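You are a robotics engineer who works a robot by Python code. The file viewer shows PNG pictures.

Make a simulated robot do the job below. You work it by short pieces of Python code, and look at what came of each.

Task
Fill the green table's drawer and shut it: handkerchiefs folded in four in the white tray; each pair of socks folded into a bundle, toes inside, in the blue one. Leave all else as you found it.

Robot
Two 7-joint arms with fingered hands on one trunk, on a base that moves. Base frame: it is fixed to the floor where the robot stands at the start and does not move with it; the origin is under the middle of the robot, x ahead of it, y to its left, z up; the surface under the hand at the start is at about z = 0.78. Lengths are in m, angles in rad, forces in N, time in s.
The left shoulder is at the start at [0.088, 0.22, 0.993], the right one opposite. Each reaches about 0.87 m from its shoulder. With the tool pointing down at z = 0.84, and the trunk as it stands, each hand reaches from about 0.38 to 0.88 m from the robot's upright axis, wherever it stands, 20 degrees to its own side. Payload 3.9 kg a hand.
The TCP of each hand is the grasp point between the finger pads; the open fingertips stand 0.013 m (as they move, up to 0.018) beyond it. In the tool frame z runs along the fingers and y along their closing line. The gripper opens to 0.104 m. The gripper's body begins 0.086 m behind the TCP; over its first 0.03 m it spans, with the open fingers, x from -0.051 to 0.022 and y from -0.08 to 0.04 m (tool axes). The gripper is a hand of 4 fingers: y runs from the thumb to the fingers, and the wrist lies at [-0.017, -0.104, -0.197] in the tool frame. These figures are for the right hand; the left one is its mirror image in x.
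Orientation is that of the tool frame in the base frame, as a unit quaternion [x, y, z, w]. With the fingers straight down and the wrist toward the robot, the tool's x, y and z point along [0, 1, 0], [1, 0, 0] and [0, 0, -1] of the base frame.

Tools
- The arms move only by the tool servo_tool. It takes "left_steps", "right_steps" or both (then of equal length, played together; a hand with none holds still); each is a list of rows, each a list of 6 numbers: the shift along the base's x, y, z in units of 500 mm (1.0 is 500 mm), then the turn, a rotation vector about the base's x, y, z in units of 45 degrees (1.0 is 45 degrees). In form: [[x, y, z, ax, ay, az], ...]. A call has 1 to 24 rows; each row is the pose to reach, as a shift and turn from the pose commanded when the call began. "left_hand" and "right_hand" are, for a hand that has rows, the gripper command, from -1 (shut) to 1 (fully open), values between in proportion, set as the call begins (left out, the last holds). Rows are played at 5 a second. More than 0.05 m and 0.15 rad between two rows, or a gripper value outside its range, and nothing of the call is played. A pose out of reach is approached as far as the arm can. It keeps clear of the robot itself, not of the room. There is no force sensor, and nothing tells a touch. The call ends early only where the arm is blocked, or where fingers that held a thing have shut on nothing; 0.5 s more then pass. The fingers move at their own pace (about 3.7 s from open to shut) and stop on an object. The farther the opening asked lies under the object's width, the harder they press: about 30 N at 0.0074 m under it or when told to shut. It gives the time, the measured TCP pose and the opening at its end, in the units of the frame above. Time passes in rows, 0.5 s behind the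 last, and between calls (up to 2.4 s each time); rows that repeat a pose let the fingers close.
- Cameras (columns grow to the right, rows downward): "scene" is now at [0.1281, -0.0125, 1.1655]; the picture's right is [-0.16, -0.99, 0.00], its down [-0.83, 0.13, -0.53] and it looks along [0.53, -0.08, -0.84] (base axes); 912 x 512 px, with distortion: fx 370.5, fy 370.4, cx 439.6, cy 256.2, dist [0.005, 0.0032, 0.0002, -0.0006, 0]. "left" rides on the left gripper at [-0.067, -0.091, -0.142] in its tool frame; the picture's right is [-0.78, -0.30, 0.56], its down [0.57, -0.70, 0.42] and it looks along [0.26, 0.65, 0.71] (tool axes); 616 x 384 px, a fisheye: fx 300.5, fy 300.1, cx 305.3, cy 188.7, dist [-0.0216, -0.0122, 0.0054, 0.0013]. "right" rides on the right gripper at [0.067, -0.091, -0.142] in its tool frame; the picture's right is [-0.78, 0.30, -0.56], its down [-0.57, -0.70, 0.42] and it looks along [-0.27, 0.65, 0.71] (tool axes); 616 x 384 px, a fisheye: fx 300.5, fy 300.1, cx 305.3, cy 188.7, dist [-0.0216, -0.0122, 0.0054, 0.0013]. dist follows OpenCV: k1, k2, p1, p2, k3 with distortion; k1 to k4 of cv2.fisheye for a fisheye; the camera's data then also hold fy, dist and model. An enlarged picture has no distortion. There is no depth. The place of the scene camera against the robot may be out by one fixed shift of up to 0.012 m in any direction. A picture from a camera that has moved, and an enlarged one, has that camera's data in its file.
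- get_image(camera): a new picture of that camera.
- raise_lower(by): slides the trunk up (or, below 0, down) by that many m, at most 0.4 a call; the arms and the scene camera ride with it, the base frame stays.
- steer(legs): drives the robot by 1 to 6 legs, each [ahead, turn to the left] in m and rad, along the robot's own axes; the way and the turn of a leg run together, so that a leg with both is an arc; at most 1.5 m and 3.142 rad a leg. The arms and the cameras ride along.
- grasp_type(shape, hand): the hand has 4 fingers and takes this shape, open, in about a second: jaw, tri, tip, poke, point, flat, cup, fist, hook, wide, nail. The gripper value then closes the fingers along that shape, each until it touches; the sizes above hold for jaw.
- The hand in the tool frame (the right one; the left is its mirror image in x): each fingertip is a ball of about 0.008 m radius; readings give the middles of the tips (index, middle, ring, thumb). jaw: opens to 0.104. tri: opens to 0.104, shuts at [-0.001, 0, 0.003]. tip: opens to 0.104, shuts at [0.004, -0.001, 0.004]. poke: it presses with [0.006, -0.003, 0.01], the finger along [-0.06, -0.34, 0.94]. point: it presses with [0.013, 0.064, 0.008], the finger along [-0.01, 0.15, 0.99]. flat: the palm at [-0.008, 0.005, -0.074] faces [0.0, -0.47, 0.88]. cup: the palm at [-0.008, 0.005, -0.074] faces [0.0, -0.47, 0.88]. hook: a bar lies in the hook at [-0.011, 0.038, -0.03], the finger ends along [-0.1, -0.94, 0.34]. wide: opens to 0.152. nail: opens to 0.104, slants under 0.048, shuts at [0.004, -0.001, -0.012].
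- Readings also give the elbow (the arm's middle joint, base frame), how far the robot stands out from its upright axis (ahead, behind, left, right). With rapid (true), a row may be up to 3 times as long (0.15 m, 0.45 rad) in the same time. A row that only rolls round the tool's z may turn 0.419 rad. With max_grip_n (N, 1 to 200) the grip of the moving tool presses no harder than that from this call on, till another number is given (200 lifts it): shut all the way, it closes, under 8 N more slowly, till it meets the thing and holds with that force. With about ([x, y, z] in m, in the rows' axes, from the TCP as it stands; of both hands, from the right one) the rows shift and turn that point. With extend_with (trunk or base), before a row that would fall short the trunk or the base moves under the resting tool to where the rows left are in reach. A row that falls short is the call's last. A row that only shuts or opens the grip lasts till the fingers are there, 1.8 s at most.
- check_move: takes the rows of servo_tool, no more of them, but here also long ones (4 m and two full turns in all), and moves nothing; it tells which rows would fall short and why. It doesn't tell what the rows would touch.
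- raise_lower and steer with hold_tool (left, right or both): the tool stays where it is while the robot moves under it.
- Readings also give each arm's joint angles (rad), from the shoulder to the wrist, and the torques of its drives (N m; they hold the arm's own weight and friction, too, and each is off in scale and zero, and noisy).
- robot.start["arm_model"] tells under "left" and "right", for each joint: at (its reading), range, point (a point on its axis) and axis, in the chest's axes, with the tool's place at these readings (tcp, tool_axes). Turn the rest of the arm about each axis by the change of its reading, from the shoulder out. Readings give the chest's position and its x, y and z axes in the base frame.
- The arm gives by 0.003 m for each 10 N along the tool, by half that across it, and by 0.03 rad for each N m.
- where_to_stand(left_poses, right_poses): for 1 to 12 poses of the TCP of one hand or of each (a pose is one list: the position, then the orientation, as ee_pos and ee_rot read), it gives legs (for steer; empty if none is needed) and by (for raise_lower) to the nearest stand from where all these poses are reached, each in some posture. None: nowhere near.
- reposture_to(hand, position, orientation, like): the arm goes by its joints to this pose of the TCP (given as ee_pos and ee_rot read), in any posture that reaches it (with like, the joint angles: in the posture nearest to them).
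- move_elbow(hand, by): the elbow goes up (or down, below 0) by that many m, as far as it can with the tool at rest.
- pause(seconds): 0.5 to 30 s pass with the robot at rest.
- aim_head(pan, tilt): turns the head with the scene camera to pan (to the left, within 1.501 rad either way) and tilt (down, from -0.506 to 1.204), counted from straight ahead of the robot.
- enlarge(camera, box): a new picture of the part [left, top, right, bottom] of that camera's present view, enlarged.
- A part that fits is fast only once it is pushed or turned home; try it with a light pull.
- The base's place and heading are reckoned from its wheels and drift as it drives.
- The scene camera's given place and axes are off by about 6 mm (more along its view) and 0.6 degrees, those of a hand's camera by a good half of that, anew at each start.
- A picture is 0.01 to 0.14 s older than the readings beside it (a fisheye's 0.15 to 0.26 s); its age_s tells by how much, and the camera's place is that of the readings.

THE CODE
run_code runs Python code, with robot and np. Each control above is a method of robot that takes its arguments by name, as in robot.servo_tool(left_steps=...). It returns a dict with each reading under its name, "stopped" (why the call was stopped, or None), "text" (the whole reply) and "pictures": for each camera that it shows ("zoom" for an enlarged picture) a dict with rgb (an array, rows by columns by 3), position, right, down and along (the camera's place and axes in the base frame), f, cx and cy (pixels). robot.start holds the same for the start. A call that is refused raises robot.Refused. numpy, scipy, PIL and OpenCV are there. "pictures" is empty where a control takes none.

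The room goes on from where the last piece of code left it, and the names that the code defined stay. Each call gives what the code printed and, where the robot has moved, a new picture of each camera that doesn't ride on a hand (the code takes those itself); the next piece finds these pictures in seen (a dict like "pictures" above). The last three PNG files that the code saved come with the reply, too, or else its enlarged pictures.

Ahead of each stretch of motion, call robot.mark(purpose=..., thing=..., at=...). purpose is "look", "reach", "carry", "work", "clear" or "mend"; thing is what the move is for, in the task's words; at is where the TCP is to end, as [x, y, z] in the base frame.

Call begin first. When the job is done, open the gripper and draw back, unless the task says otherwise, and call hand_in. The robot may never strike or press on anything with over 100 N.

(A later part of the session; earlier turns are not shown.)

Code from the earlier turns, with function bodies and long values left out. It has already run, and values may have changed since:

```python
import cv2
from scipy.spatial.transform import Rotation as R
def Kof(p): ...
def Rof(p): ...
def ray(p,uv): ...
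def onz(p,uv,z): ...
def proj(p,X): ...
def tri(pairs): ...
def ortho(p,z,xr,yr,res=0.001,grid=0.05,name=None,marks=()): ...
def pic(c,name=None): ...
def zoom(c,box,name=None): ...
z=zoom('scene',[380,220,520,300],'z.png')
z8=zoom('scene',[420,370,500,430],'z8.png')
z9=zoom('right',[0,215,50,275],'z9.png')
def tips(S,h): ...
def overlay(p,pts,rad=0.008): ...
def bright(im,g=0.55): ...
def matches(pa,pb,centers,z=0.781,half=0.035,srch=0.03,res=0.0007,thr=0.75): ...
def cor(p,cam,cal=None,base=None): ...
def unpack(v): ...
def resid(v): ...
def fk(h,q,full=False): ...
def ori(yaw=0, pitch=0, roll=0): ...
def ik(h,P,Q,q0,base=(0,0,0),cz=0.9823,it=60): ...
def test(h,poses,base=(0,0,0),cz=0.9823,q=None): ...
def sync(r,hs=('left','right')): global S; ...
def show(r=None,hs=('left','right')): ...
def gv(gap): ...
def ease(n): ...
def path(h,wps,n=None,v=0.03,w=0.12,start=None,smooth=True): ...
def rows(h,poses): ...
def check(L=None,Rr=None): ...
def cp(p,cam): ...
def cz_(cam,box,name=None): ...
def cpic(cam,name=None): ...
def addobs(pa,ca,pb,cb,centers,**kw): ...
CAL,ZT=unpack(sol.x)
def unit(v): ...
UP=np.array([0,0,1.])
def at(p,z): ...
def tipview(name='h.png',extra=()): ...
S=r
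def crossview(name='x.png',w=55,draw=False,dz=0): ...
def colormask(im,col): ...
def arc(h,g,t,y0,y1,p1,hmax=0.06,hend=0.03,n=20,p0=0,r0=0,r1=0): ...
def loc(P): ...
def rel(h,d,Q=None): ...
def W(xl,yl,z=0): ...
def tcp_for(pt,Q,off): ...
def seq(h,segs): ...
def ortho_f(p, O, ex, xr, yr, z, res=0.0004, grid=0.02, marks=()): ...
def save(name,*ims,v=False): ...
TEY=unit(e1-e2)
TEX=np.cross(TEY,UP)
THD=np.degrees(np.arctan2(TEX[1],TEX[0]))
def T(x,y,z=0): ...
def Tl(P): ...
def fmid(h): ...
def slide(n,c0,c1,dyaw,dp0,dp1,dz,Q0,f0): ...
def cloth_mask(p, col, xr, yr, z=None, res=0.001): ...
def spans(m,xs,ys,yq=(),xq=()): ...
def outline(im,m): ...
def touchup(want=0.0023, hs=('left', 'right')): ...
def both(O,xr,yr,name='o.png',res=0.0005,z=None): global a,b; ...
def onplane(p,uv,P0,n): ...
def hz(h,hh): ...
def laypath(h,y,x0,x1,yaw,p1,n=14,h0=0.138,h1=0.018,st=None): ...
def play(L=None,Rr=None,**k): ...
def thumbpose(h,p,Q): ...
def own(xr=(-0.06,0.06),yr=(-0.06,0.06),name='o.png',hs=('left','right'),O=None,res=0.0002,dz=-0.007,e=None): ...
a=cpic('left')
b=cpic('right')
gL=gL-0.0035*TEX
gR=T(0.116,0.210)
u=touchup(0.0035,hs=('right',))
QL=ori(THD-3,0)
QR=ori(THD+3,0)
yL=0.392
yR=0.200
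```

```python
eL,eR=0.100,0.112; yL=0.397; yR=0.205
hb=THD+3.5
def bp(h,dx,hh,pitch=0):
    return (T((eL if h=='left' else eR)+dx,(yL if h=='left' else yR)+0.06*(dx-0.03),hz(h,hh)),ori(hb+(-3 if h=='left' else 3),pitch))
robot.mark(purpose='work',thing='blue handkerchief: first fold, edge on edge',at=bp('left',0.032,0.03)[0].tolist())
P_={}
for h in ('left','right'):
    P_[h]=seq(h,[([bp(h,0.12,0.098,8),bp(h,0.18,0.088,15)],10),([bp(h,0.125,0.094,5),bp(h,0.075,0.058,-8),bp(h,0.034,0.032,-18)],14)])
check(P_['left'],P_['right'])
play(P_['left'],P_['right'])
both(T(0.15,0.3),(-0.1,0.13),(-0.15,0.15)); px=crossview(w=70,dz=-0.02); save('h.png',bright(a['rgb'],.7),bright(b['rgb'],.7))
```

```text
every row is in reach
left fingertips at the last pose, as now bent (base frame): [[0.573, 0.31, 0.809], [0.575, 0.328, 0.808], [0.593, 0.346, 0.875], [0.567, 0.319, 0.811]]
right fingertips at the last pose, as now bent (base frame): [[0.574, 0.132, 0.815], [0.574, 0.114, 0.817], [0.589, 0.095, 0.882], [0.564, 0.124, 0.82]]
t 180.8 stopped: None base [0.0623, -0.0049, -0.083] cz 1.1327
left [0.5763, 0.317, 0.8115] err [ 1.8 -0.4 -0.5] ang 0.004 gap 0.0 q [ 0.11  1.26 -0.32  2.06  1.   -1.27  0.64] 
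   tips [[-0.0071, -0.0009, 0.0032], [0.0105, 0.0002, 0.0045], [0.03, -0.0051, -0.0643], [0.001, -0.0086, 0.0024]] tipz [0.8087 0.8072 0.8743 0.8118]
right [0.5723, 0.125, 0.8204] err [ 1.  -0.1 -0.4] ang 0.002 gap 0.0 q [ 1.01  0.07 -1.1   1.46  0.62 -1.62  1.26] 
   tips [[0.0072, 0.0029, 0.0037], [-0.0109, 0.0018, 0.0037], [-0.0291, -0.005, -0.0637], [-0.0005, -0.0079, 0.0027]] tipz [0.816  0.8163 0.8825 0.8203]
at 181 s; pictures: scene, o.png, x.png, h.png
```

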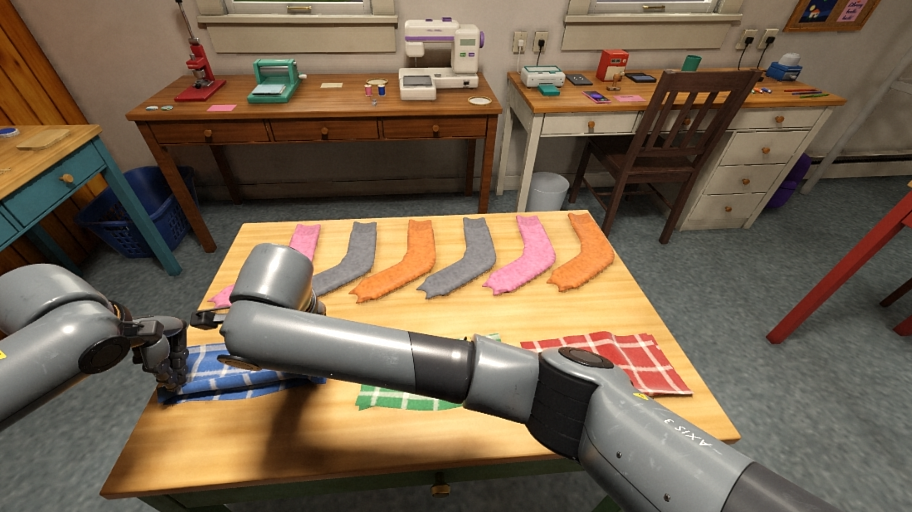

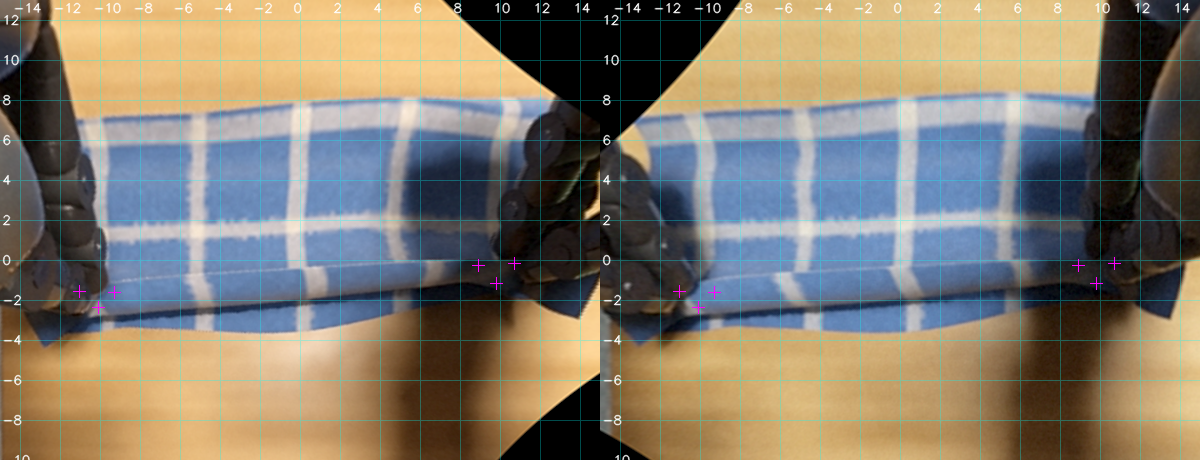

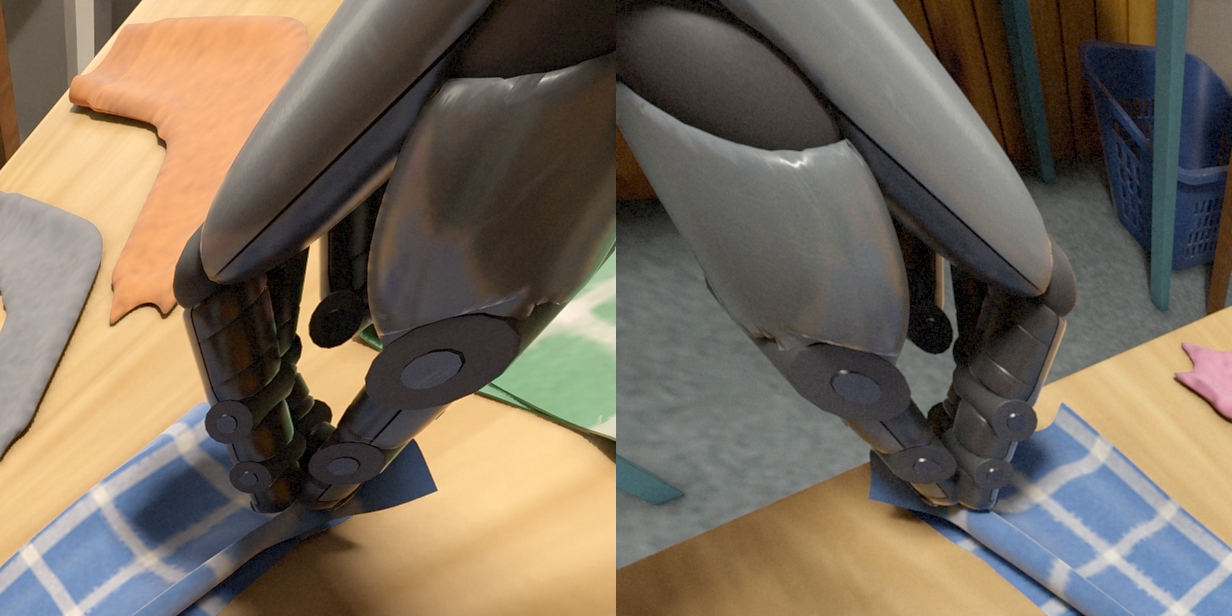

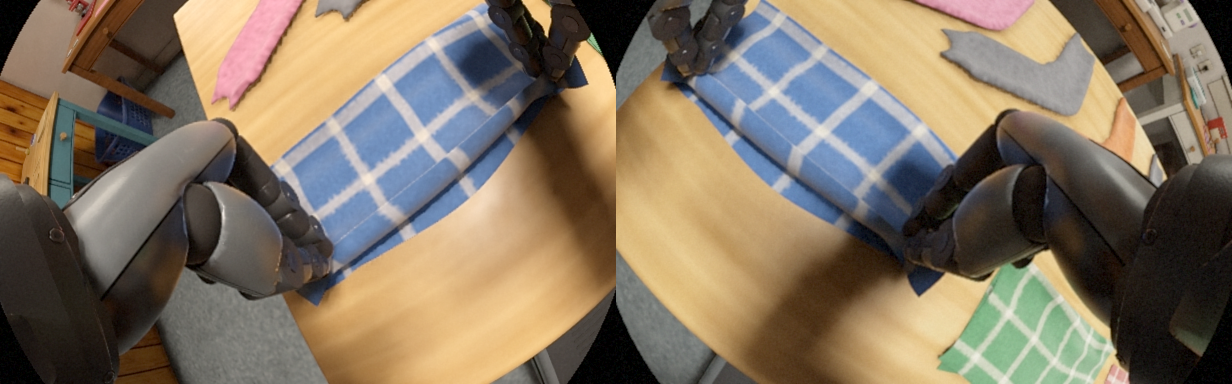

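```python
eL,eR=0.116,0.128
robot.mark(purpose='mend',thing='blue handkerchief: roll the crease to the centre',at=bp('left',0.15,0.055)[0].tolist())
for h in ('left','right'):
    P_[h]=seq(h,[([bp(h,0.07,0.07,-8),bp(h,0.115,0.085,5),bp(h,0.155,0.052,15)],13)])
play(P_['left'],P_['right'])
both(T(0.2,0.3),(-0.1,0.13),(-0.15,0.15)); px=crossview(w=80,dz=-0.03); save('h.png',bright(a['rgb'],.7),bright(b['rgb'],.7))
```

```text
t 184.1 stopped: None base [0.0623, -0.0049, -0.083] cz 1.1318
left [0.713, 0.3126, 0.8307] err [ 1.3 -1.3 -1.3] ang 0.004 gap 0.0 q [ 0.15  1.02 -0.34  1.85  0.49 -0.79  0.68] 
   tips [[-0.0071, -0.0009, 0.0032], [0.0105, -0.0003, 0.0047], [0.03, -0.0051, -0.0643], [0.001, -0.0086, 0.0024]] tipz [0.8274 0.8261 0.8914 0.8261]
right [0.7096, 0.121, 0.8401] err [ 1.1 -0.5 -0.7] ang 0.008 gap 0.0 q [ 1.1   0.1  -1.26  1.24  0.18 -1.22  1.41] 
   tips [[0.0072, 0.0029, 0.0037], [-0.0119, 0.0007, 0.004], [-0.0291, -0.005, -0.0637], [-0.0005, -0.0079, 0.0027]] tipz [0.8372 0.8364 0.9005 0.8355]
at 184 s; pictures: scene, o.png, x.png, h.png
```

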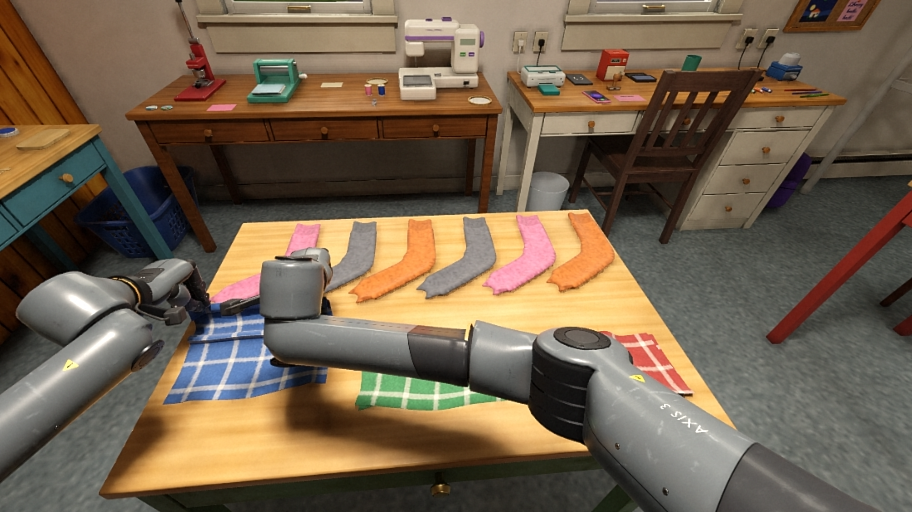

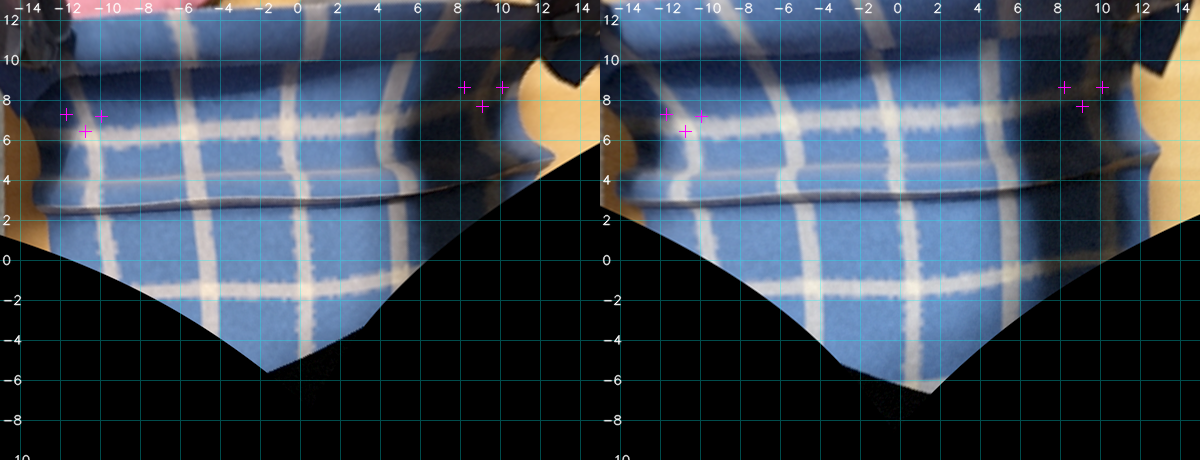

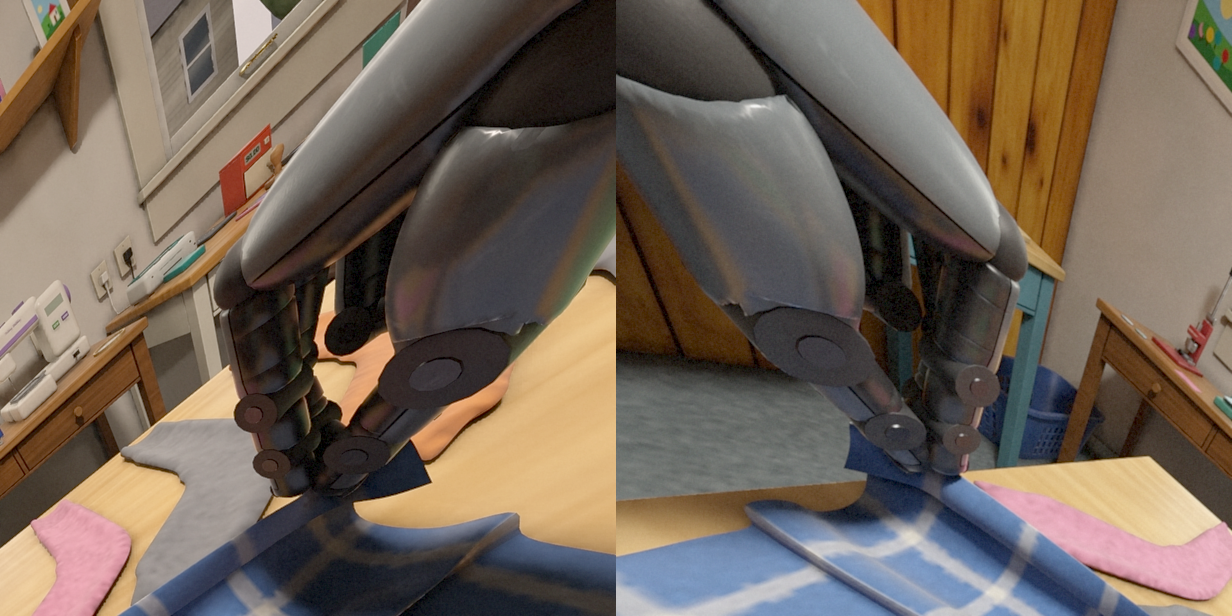

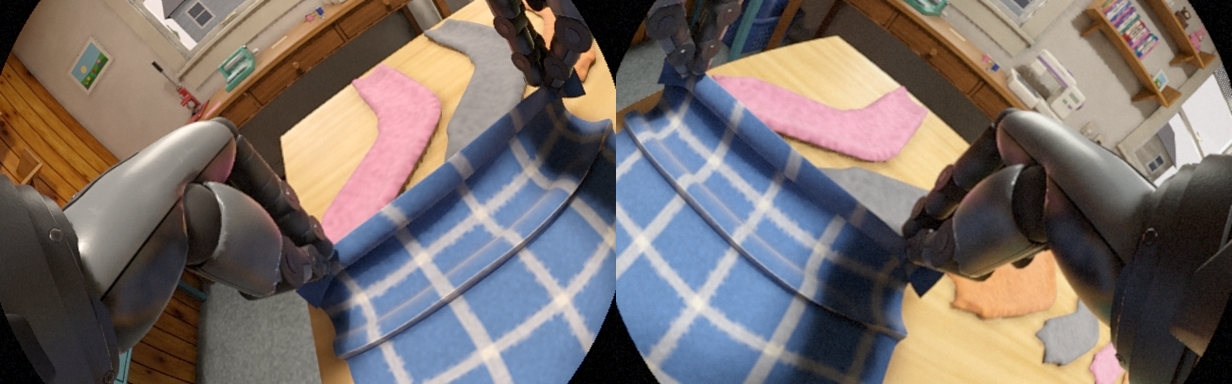

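```python
for h in ('left','right'): P_[h]=seq(h,[([bp(h,0.2,0.05,18)],6)])
play(P_['left'],P_['right'])
both(T(0.22,0.3),(-0.12,0.11),(-0.15,0.15)); save('h.png',bright(a['rgb'],.7),bright(b['rgb'],.7))
zb=cz_('scene',[150,290,350,420]); save('z.png',bright(zb['rgb'],.7))
```

```text
t 185.8 stopped: None base [0.0623, -0.0049, -0.083] cz 1.1318
left [0.7582, 0.3114, 0.829] err [ 1.5 -1.6 -1. ] ang 0.006 gap 0.0 q [ 0.28  0.94 -0.39  1.69  0.47 -0.72  0.64] 
   tips [[-0.0071, -0.0009, 0.0032], [0.0105, -0.0003, 0.0047], [0.03, -0.0051, -0.0643], [0.001, -0.0086, 0.0024]] tipz [0.8257 0.8244 0.8884 0.8241]
right [0.7541, 0.1204, 0.8374] err [ 0.5 -0.3 -1.4] ang 0.009 gap 0.0 q [ 1.15  0.03 -1.27  1.02  0.16 -1.07  1.41] 
   tips [[0.0072, 0.0029, 0.0037], [-0.0119, 0.0007, 0.004], [-0.0291, -0.005, -0.0637], [-0.0005, -0.0079, 0.0027]] tipz [0.8347 0.8338 0.8967 0.8325]
at 186 s; pictures: scene, o.png, h.png, z.png
```

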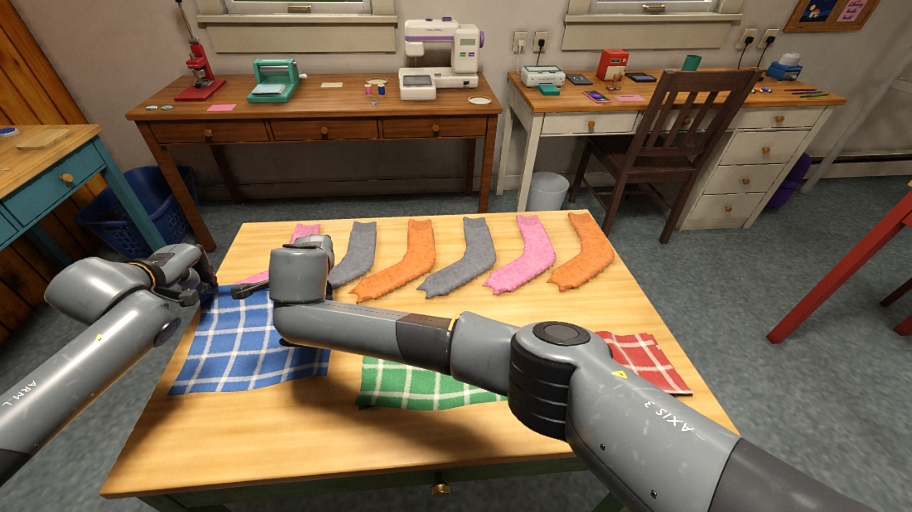

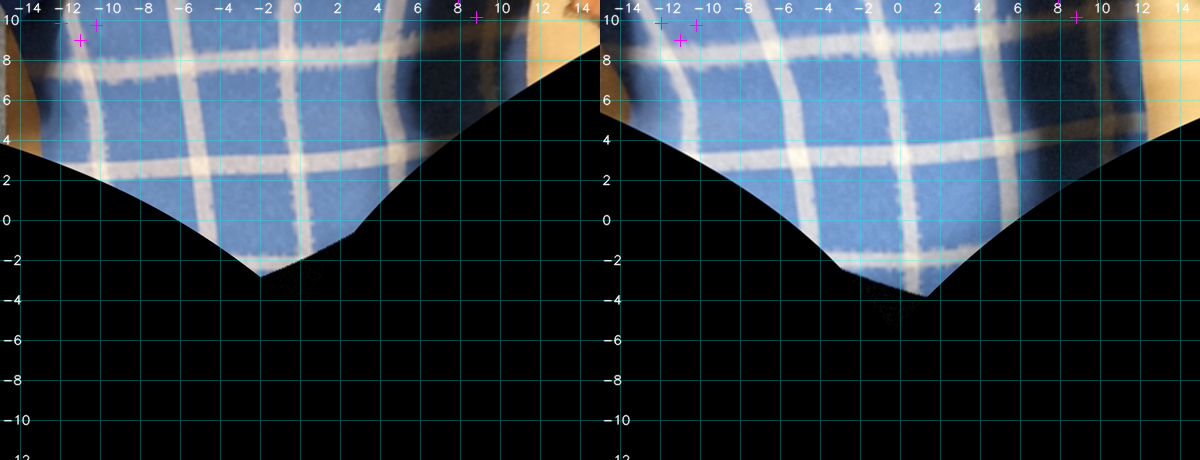

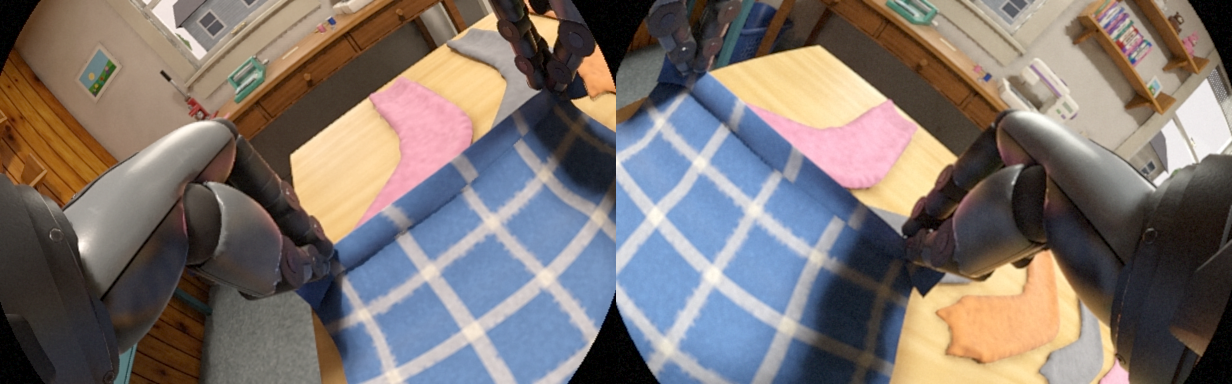

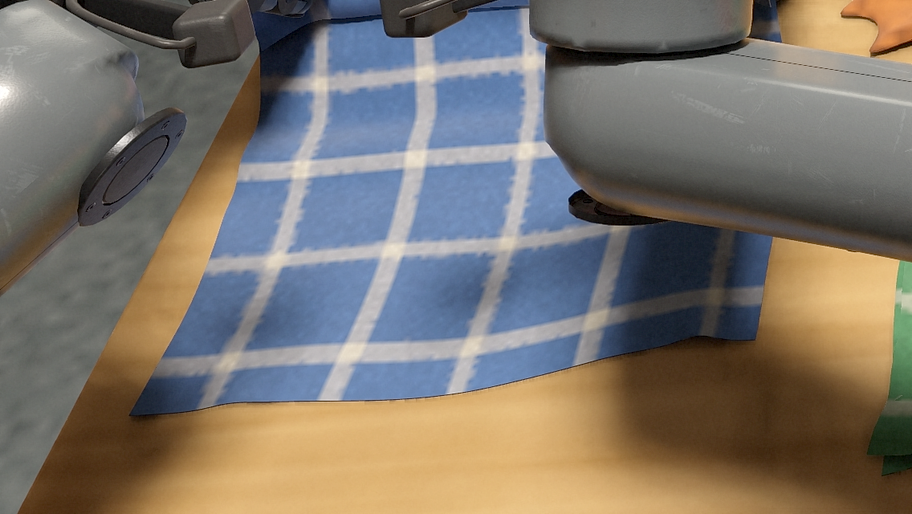

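```python
print(Tl(onz(zb,(130,415),ZT+.001)),Tl(onz(zb,(757,340),ZT+.001)),Tl(onz(zb,(300,168),ZT+.001)))
eL,eR=0.124,0.137
robot.mark(purpose='work',thing='blue handkerchief: first fold, edge on edge',at=bp('left',0.045,0.028)[0].tolist())
for h in ('left','right'):
    P_[h]=seq(h,[([bp(h,0.16,0.064,12),bp(h,0.122,0.076,3),bp(h,0.08,0.052,-8),bp(h,0.047,0.03,-18)],16)])
play(P_['left'],P_['right'])
both(T(0.18,0.3),(-0.1,0.11),(-0.15,0.15)); px=crossview(w=70,dz=-0.02); save('h.png',bright(a['rgb'],.7),bright(b['rgb'],.7))
```

```text
[0.129  0.4228] [0.1432 0.1767] [0.2495 0.4004]
t 189.6 stopped: None base [0.0623, -0.0049, -0.083] cz 1.1324
left [0.6134, 0.3149, 0.8094] err [ 1.9 -0.4 -0.6] ang 0.003 gap 0.0 q [ 0.26  1.18 -0.4   1.93  1.   -1.3   0.59] 
   tips [[-0.0071, -0.0009, 0.0032], [0.0115, -0.0008, 0.0033], [0.03, -0.0051, -0.0643], [0.001, -0.0086, 0.0024]] tipz [0.8067 0.8065 0.8721 0.8098]
right [0.6105, 0.1229, 0.8181] err [ 1.2  0.  -0.7] ang 0.005 gap 0.0 q [ 1.08  0.04 -1.08  1.29  0.68 -1.54  1.19] 
   tips [[0.0072, 0.0029, 0.0037], [-0.0103, 0.0025, 0.004], [-0.0291, -0.005, -0.0637], [-0.0005, -0.0079, 0.0027]] tipz [0.8137 0.8135 0.8801 0.818 ]
at 190 s; pictures: scene, o.png, x.png, h.png
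```

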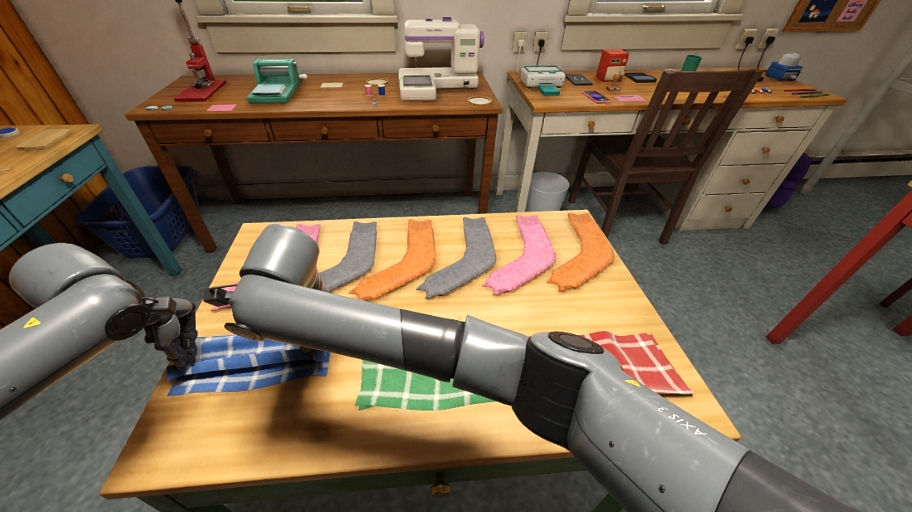

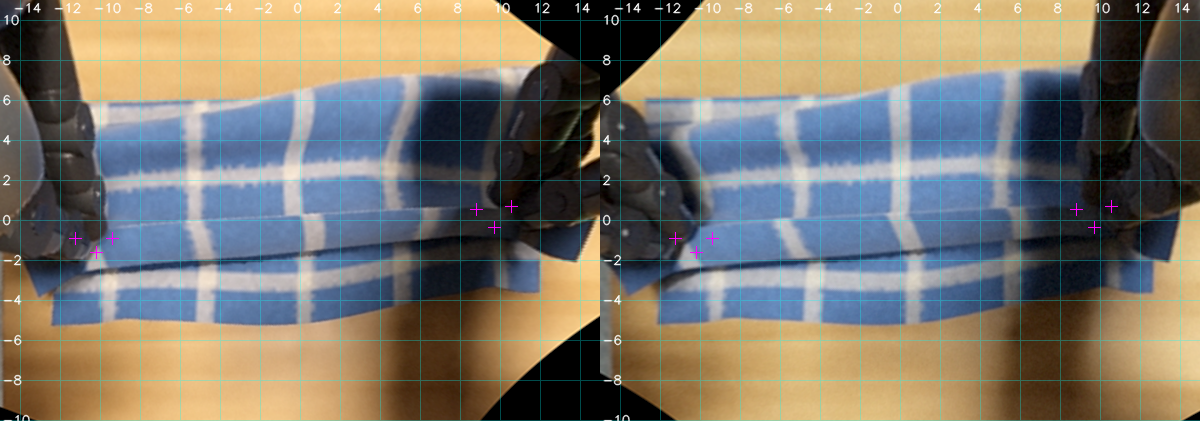

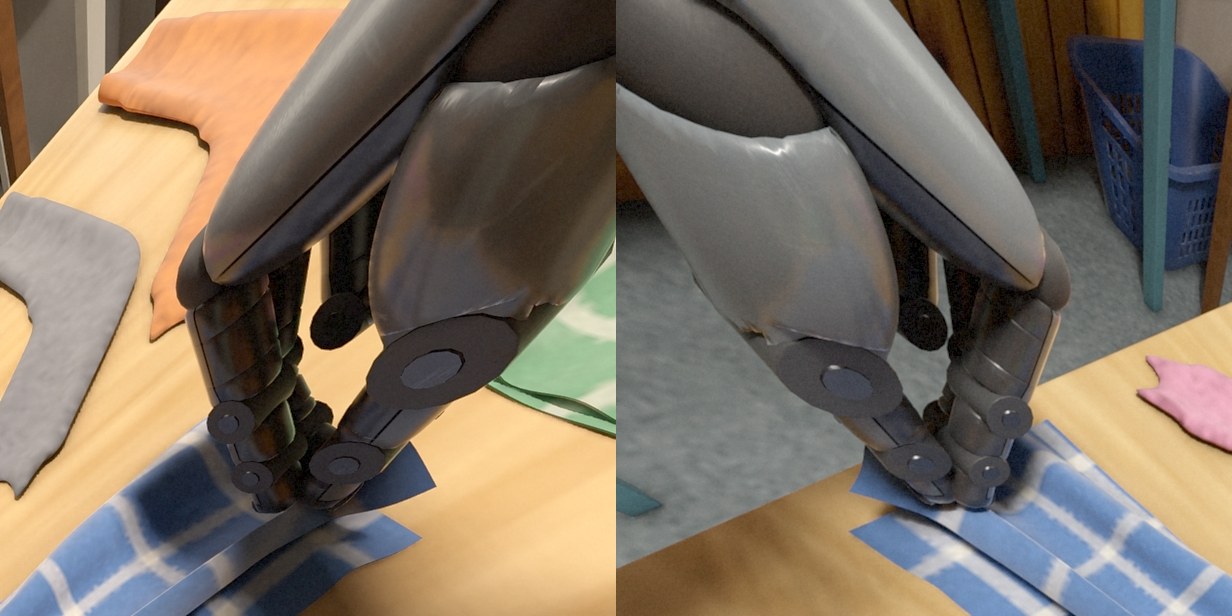

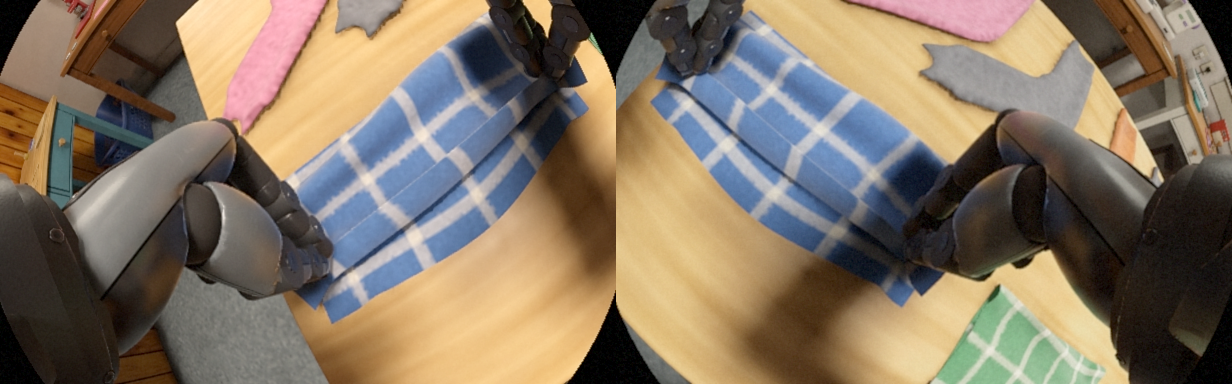

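```python
eL,eR=0.129,0.144
for h in ('left','right'):
    P_[h]=seq(h,[([bp(h,0.030,0.027,-24),bp(h,0.034,0.017,-26)],6)])
play(P_['left'],P_['right'],quiet=True)
robot.mark(purpose='clear',thing='blue handkerchief',at=bp('left',0.03,0.07)[0].tolist())
for h in ('left','right'):
    P_[h]=seq(h,[([bp(h,0.034,0.02,-22)],3),([bp(h,0.03,0.07,-8)],5)])
play(P_['left'],P_['right'],gl=0.022,gr=0.022)
both(T(0.18,0.3),(-0.1,0.11),(-0.15,0.15)); save('h.png',bright(a['rgb'],.7),bright(b['rgb'],.7))
```

```text
t 193.5 stopped: None base [0.0623, -0.0049, -0.083] cz 1.1313
left [0.6009, 0.3149, 0.8489] err [ 1.5 -0.3 -1.1] ang 0.004 gap 0.0227 q [ 0.05  1.3  -0.23  2.13  0.94 -1.16  0.68] 
   tips [[-0.0081, 0.0194, 0.004], [0.0117, 0.0194, 0.0044], [0.0292, -0.007, -0.0539], [0.0, -0.0198, 0.0032]] tipz [0.8423 0.8419 0.9032 0.8484]
right [0.6005, 0.1222, 0.8574] err [ 1.3 -0.4 -1.4] ang 0.006 gap 0.0218 q [ 1.06  0.11 -1.1   1.52  0.52 -1.61  1.28] 
   tips [[0.0077, 0.0191, 0.0046], [-0.0107, 0.0192, 0.0038], [-0.0293, -0.0073, -0.0541], [0.0001, -0.0201, 0.003]] tipz [0.8501 0.8509 0.912  0.8574]
at 193 s; pictures: scene, o.png, h.png
```

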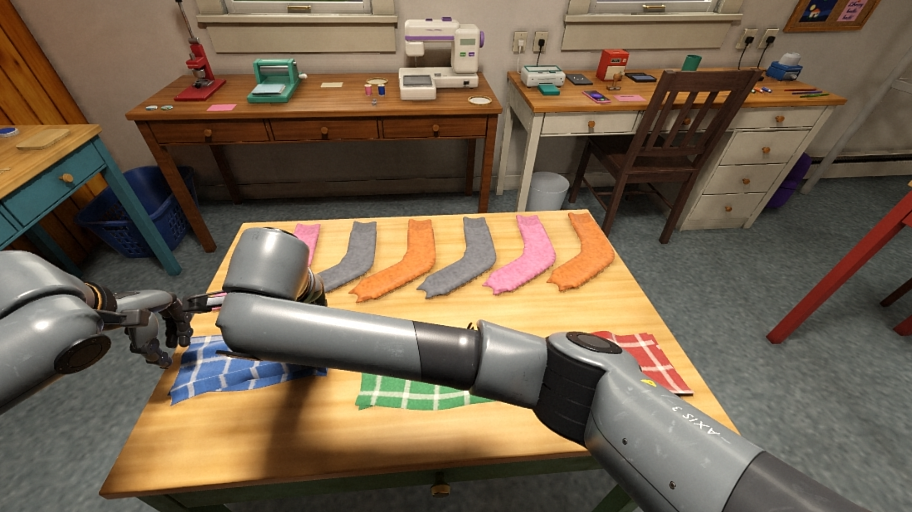

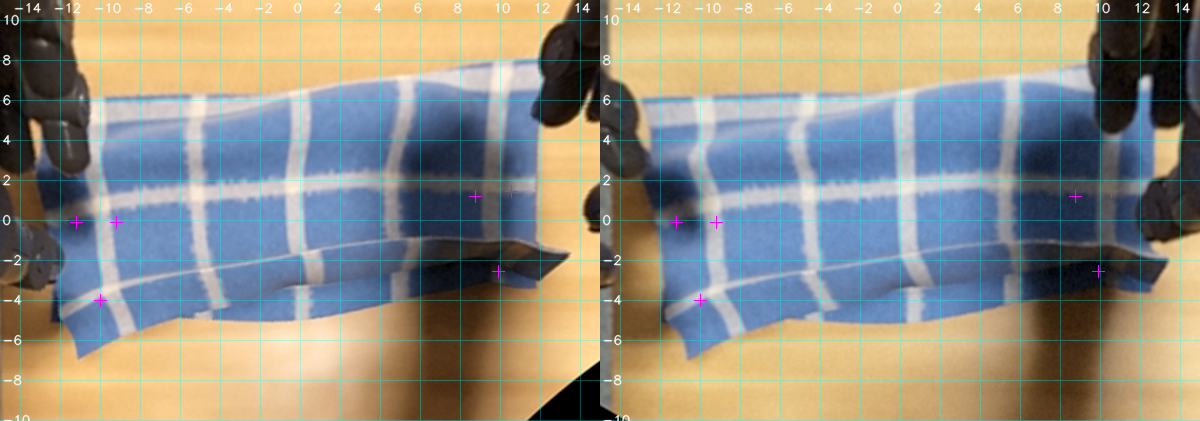

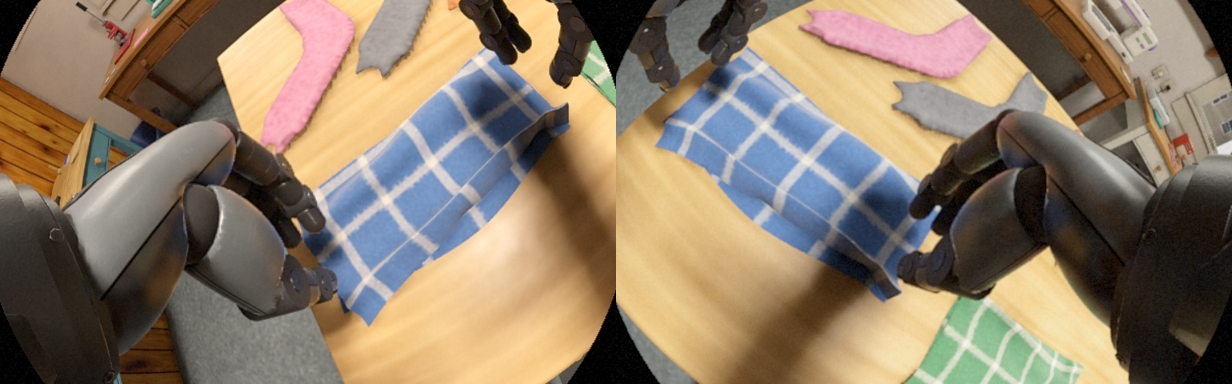

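```python
zk=cz_('scene',[415,468,470,510],'z.png')
K=tri([(cor(z8,'scene'),(451,288)),(cor(z9,'right'),(293,282)),(cor(z,'scene'),(413,318))]); print(K,Tl(K[0]))
K=K[0]
for p,w in [(z8,190),(z,134)]:
    print('head diam',w*np.dot(K-p['position'],p['along'])/p['f'])
print('stem base',Tl(onplane(cor(z8,'scene'),(443,165),[0,0,K[2]],UP)), 'face',Tl(onplane(cor(z8,'scene'),(453,334),[0,0,K[2]],UP)))
print('front lower edge',onplane(cor(z8,'scene'),(200,294),T(0.02,0),TEX), 'top underside',onplane(cor(z8,'scene'),(200,47),T(-0.005,0),TEX))
bx,by,bh=S['robot x, y, heading']; print(Tl([bx,by,0]),np.degrees(bh),THD)
def lean(yaw,ln,pitch=0):
    # closing line heading yaw (deg, base); ln>0: fingers point along the table's +x
    return R.from_rotvec(-np.radians(ln)*TEY)*ori(yaw,pitch)
def stance(x,y=0.035,dh=0): p=T(x,y); return (p[0],p[1],np.radians(THD+dh))
for ax in (-0.5,-0.56):
  for cz in (1.13,):
    print('axis',ax,cz); q=np.array(S['right_joint angles'])
    for pull,ln in [(0,60),(0.07,50),(0.15,25),(0.22,5),(0.3,0)]:
        q,e,m,pts=ik('right',T(-0.008-pull,0,K[2]),lean(THD+90,ln),q,stance(ax),cz)
        print(pull,ln,'err %.3f marg %.2f'%(e,m),q.round(2),'elb',pts[3].round(2),'wrist',pts[5].round(2))
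```

```text
(array([ 0.3954, -0.0668,  0.7044]), [0.0006320525352288098, 0.0008831042688930199, 0.00035888848574139976]) [-0.0142  0.0001]
head diam 0.030493292228265
head diam 0.030162987087188647
stem base [0.0061 0.0002] face [-0.0224 -0.0002]
front lower edge [ 0.4328 -0.0291  0.6332] top underside [ 0.4077 -0.0284  0.759 ]
[-0.3512  0.0355] -4.755549699585833 -4.523267984682294
axis -0.5 1.13
0 60 err 0.000 marg 0.74 [ 0.56  0.92 -1.47  1.77 -1.07 -0.46  0.83] elb [ 0.22 -0.42 -0.16] wrist [ 0.33 -0.14 -0.31]
0.07 50 err 0.000 marg 0.51 [ 0.41  0.99 -1.44  2.01 -0.74 -0.49  0.48] elb [ 0.18 -0.44 -0.16] wrist [ 0.28 -0.14 -0.29]
0.15 25 err 0.000 marg 0.23 [ 0.53  1.1  -1.57  2.29 -0.06 -0.58  0.21] elb [ 0.19 -0.46 -0.13] wrist [ 0.27 -0.14 -0.24]
0.22 5 err 0.000 marg 0.10 [ 0.58  1.14 -1.58  2.42  0.43 -0.63  0.06] elb [ 0.2  -0.46 -0.11] wrist [ 0.27 -0.14 -0.23]
0.3 0 err 0.013 marg 0.02 [ 0.36  1.15 -1.59  2.49  0.3  -0.71  0.07] elb [ 0.15 -0.47 -0.13] wrist [ 0.21 -0.14 -0.24]
axis -0.56 1.13
0 60 err 0.000 marg 0.91 [ 0.59  0.85 -1.37  1.6  -1.1  -0.31  0.89] elb [ 0.23 -0.41 -0.16] wrist [ 0.39 -0.14 -0.31]
0.07 50 err 0.000 marg 0.64 [ 0.55  0.95 -1.45  1.88 -0.66 -0.41  0.53] elb [ 0.21 -0.43 -0.15] wrist [ 0.34 -0.14 -0.29]
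0.15 25 err 0.000 marg 0.34 [ 0.73  1.07 -1.62  2.17  0.1  -0.49  0.23] elb [ 0.23 -0.44 -0.1 ] wrist [ 0.33 -0.14 -0.24]
0.22 5 err 0.000 marg 0.21 [ 0.76  1.11 -1.59  2.31  0.68 -0.56 -0.02] elb [ 0.24 -0.45 -0.09] wrist [ 0.33 -0.14 -0.23]
0.3 0 err 0.000 marg 0.07 [ 0.5   1.13 -1.5   2.44  0.57 -0.68 -0.03] elb [ 0.19 -0.46 -0.12] wrist [ 0.27 -0.14 -0.23]
at 193 s; pictures: z.png
```

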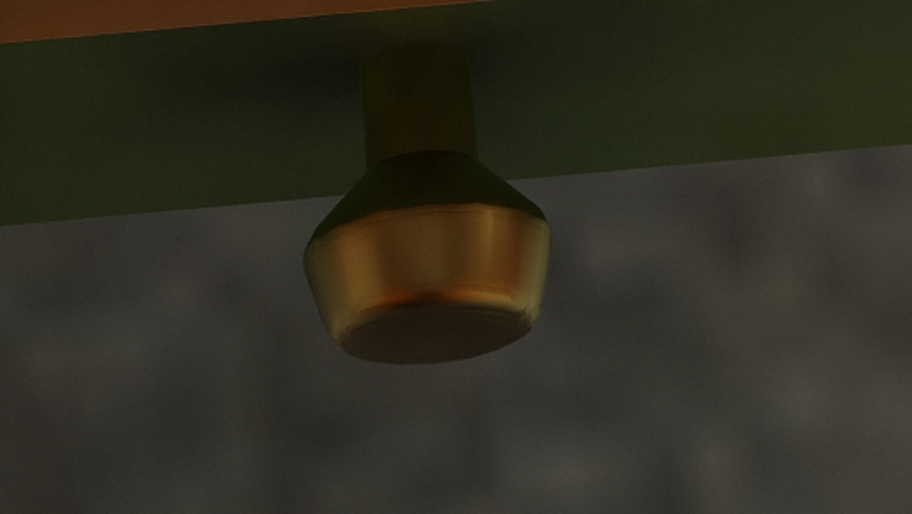

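```python
show()
print({k:v for k,v in S.items() if k not in('pictures','text')})
p=cpic('scene')
save('s.png',p['rgb'])
```

```text
t 193.5 stopped: None base [0.0623, -0.0049, -0.083] cz 1.1313
left [0.6009, 0.3149, 0.8489] err [ 1.5 -0.3 -1.1] ang 0.004 gap 0.0227 q [ 0.05  1.3  -0.23  2.13  0.94 -1.16  0.68] 
   tips [[-0.0081, 0.0194, 0.004], [0.0117, 0.0194, 0.0044], [0.0292, -0.007, -0.0539], [0.0, -0.0198, 0.0032]] tipz [0.8423 0.8419 0.9032 0.8484]
right [0.6005, 0.1222, 0.8574] err [ 1.3 -0.4 -1.4] ang 0.006 gap 0.0218 q [ 1.06  0.11 -1.1   1.52  0.52 -1.61  1.28] 
   tips [[0.0077, 0.0191, 0.0046], [-0.0107, 0.0192, 0.0038], [-0.0293, -0.0073, -0.0541], [0.0001, -0.0201, 0.003]] tipz [0.8501 0.8509 0.912  0.8574]
{'stopped': None, 'time_s': 193.5, 'left_ee_pos': [0.6009, 0.3149, 0.8489], 'left_ee_rot': [0.731, 0.679, -0.047, -0.05], 'left_finger_gap': 0.0227, 'left_shape': 'tri', 'left_fingertips': [[-0.0081, 0.0194, 0.004], [0.0117, 0.0194, 0.0044], [0.0292, -0.007, -0.0539], [0.0, -0.0198, 0.0032]], 'left_joint angles': [0.052, 1.3, -0.227, 2.126, 0.939, -1.161, 0.682], 'left_joint torques': [9.66, 11.79, 13.9, 3.36, -0.92, 0.64, 0.12], 'left_elbow': [0.2071, 0.4871, 1.0491], 'right_ee_pos': [0.6005, 0.1222, 0.8574], 'right_ee_rot': [0.693, 0.717, -0.053, -0.05], 'right_finger_gap': 0.0218, 'right_shape': 'tri', 'right_fingertips': [[0.0077, 0.0191, 0.0046], [-0.0107, 0.0192, 0.0038], [-0.0293, -0.0073, -0.0541], [0.0001, -0.0201, 0.003]], 'right_joint angles': [1.058, 0.11, -1.105, 1.518, 0.524, -1.607, 1.283], 'right_joint torques': [14.82, -0.68, 7.82, 4.3, -1.16, 0.24, -0.03], 'right_elbow': [0.3809, -0.208, 0.998], "left joints allow a turn about the tool's z of": [3.491, -0.524], "right joints allow a turn about the tool's z of": [0.698, -2.094], 'trunk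 travel left (down, up)': [-0.585, 0.355], 'robot x, y, heading': [0.0623, -0.0049, -0.083], 'stands out': [0.6, 0.24, 0.58, 0.29], 'chest position': [0.0596, -0.0017, 1.1313], 'chest axes': [[0.9968, -0.0797, -0.0003], [0.0797, 0.9968, -0.0002], [0.0003, 0.0001, 1.0]], 'head pan, tilt': [-0.089, 0.721]}
at 193 s; pictures: s.png
```

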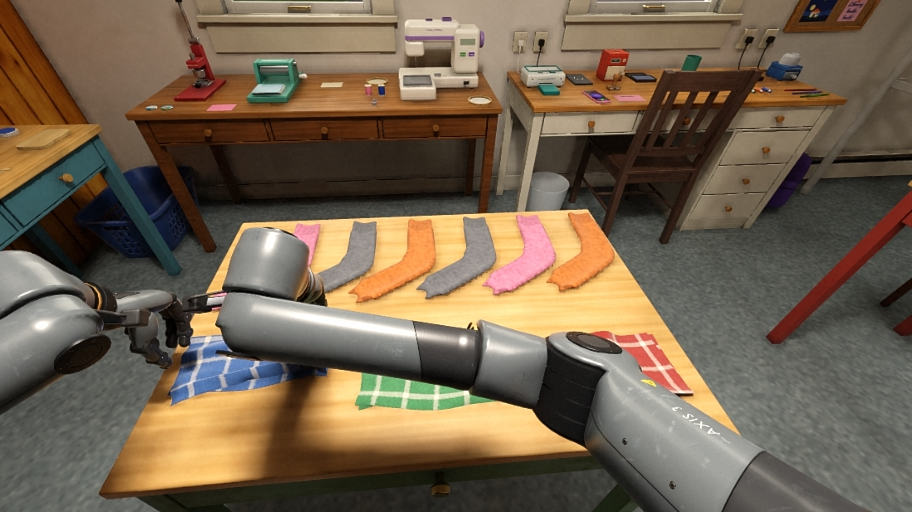

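```python
robot.mark(purpose='reach',thing="the green table's drawer",at=[0.395,-0.067,0.704])
r=robot.steer(legs=[[-0.18,0]]); sync(r)
r=robot.aim_head(pan=-0.06,tilt=1.1); sync(r); show()
print(Tl(np.array(S['robot x, y, heading'])), S['stands out'])
p=cpic('scene'); save('s.png',bright(p['rgb'],0.8))
```

```text
t 196.8 stopped: None base [-0.1212, 0.0108, -0.081] cz 1.1316
left [0.4224, 0.3288, 0.8493] err [0. 0. 0.] ang 0.000 gap 0.0227 q [ 0.05  1.3  -0.23  2.13  0.94 -1.16  0.68] 
   tips [[-0.0081, 0.0194, 0.004], [0.0117, 0.0194, 0.0044], [0.0292, -0.007, -0.0539], [0.0, -0.0198, 0.0032]] tipz [0.8427 0.8422 0.9036 0.8489]
right [0.4223, 0.136, 0.8581] err [0. 0. 0.] ang 0.000 gap 0.0218 q [ 1.06  0.11 -1.1   1.52  0.52 -1.61  1.28] 
   tips [[0.0077, 0.0191, 0.0046], [-0.0107, 0.0192, 0.0038], [-0.0293, -0.0073, -0.0541], [0.0001, -0.0201, 0.003]] tipz [0.8508 0.8516 0.9127 0.8581]
[-0.5354  0.0367] [0.6, 0.24, 0.58, 0.29]
at 197 s; pictures: scene, s.png
```

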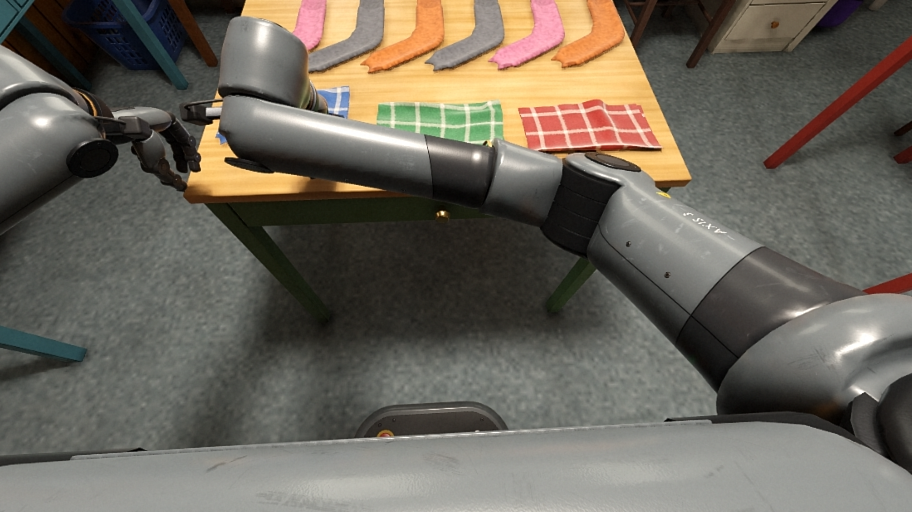

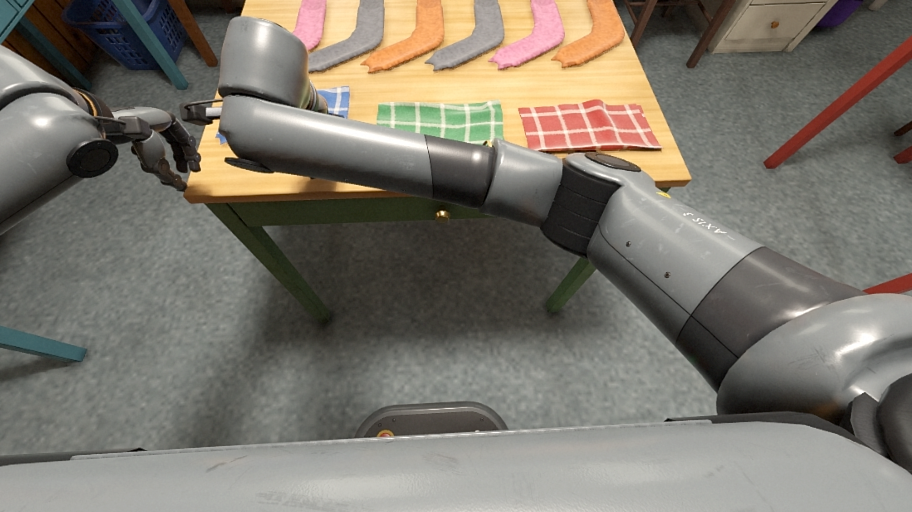

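```python
K=np.array([0.3954,-0.0668,0.7044])
z=cz_('scene',[402,185,482,245]); 
uv=proj(z,K)[0]; print(uv, z['rgb'].shape)
im=bright(z['rgb'],0.7).copy(); cv2.drawMarker(im,(int(uv[0]),int(uv[1])),(255,0,255),cv2.MARKER_CROSS,30,1)
for y in (-0.03,0.03):
    u=proj(z,T(-0.005,y,ZT))[0]; cv2.drawMarker(im,(int(u[0]),int(u[1])),(0,255,255),cv2.MARKER_CROSS,20,1)
save('k.png',im)
Qk=lean(THD+90,60)
Pk=K+0.004*TEX
pre=Pk-Qk.apply([0,0,0.07])
Rr=path('right',[(T(-0.09,0.09,0.85),lean(THD+45,20)),(pre,Qk)])
print(len(Rr)); check(None,Rr)
check(None,Rr[::2]+[(pre,Qk),(Pk,Qk)]+[(Pk-d*TEX,lean(THD+90,l)) for d,l in ((0.05,60),(0.1,55),(0.15,45),(0.2,35),(0.25,25),(0.3,15))])
base=S['robot x, y, heading']; q=np.array(S['right_joint angles'])
for P,Q in Rr[::2]+[(pre,Qk),(Pk,Qk)]+[(Pk-d*TEX,lean(THD+90,l)) for d,l in ((0.05,60),(0.1,60),(0.15,60),(0.2,60),(0.25,60),(0.3,60))]:
    q,e,m,pts=ik('right',P,Q,q,base,1.1316); print(np.round(Tl(P),3),q.round(2),round(e,4),round(m,2),pts[3].round(2),pts[5].round(2))
```

```text
[450.8784 263.4875] (514, 912, 3)
17
every row is in reach
right fingertips at the last pose, as now bent (base frame): [[0.34, -0.044, 0.731], [0.349, -0.044, 0.747], [0.307, -0.067, 0.792], [0.34, -0.083, 0.738]]
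every row is in reach
right fingertips at the last pose, as now bent (base frame): [[0.095, -0.024, 0.699], [0.113, -0.026, 0.703], [0.115, -0.052, 0.764], [0.099, -0.064, 0.702]]
[-0.014  0.194] [ 1.29  0.3  -1.36  1.66  0.76 -1.44  1.47] 0.0 0.56 [ 0.37 -0.21 -0.07] [ 0.44  0.13 -0.07]
[-0.041  0.166] [ 1.32  0.46 -1.48  1.9   0.66 -1.37  1.51] 0.0 0.61 [ 0.37 -0.26 -0.05] [ 0.4   0.09 -0.08]
[-0.07   0.134] [ 1.19  0.61 -1.5   2.12  0.41 -1.35  1.39] 0.0 0.39 [ 0.35 -0.31 -0.07] [ 0.35  0.04 -0.09]
[-0.089  0.101] [ 0.95  0.75 -1.46  2.26  0.12 -1.24  1.13] 0.0 0.25 [ 0.31 -0.36 -0.11] [ 0.32 -0.01 -0.11]
[-0.089  0.072] [ 0.76  0.84 -1.41  2.3  -0.08 -1.1   0.84] 0.0 0.21 [ 0.27 -0.39 -0.14] [ 0.31 -0.05 -0.13]
[-0.086  0.046] [ 0.6   0.9  -1.38  2.27 -0.27 -0.94  0.6 ] 0.0 0.24 [ 0.23 -0.42 -0.15] [ 0.3  -0.08 -0.17]
[-0.081  0.025] [ 0.46  0.94 -1.34  2.19 -0.47 -0.75  0.45] 0.0 0.32 [ 0.2  -0.43 -0.16] [ 0.3  -0.1  -0.21]
[-0.076  0.01 ] [ 0.35  0.95 -1.29  2.07 -0.67 -0.56  0.38] 0.0 0.44 [ 0.17 -0.44 -0.17] [ 0.3  -0.13 -0.25]
[-0.071  0.   ] [ 0.26  0.92 -1.21  1.96 -0.84 -0.41  0.36] 0.0 0.55 [ 0.15 -0.43 -0.19] [ 0.3  -0.14 -0.28]
[-0.071  0.   ] [ 0.24  0.91 -1.19  1.96 -0.83 -0.41  0.32] 0.0 0.55 [ 0.14 -0.43 -0.19] [ 0.3  -0.14 -0.28]
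[-0.01  0.  ] [ 0.27  0.76 -1.09  1.69 -0.87 -0.23  0.35] 0.0 0.82 [ 0.16 -0.4  -0.21] [ 0.36 -0.14 -0.31]
[-0.06  0.  ] [ 0.14  0.79 -1.08  1.81 -0.93 -0.28  0.33] 0.0 0.7 [ 0.12 -0.41 -0.22] [ 0.31 -0.14 -0.31]
[-0.11  0.  ] [ 0.01  0.82 -1.07  1.91 -1.04 -0.32  0.34] 0.0 0.61 [ 0.09 -0.42 -0.22] [ 0.26 -0.14 -0.31]
[-0.16  0.  ] [-0.11  0.86 -1.08  1.98 -1.2  -0.35  0.41] 0.0 0.53 [ 0.05 -0.42 -0.21] [ 0.21 -0.14 -0.31]
[-0.21  0.  ] [-0.16  0.92 -1.16  2.03 -1.37 -0.43  0.52] 0.0 0.48 [ 0.04 -0.44 -0.2 ] [ 0.16 -0.14 -0.31]
[-0.26  0.  ] [-0.17  0.98 -1.28  2.07 -1.49 -0.55  0.61] 0.0 0.44 [ 0.03 -0.45 -0.18] [ 0.11 -0.14 -0.31]
[-0.31  0.  ] [-0.18  1.01 -1.41  2.08 -1.59 -0.66  0.65] 0.0 0.43 [ 0.03 -0.45 -0.17] [ 0.06 -0.14 -0.31]
at 197 s; pictures: scene, k.png
```

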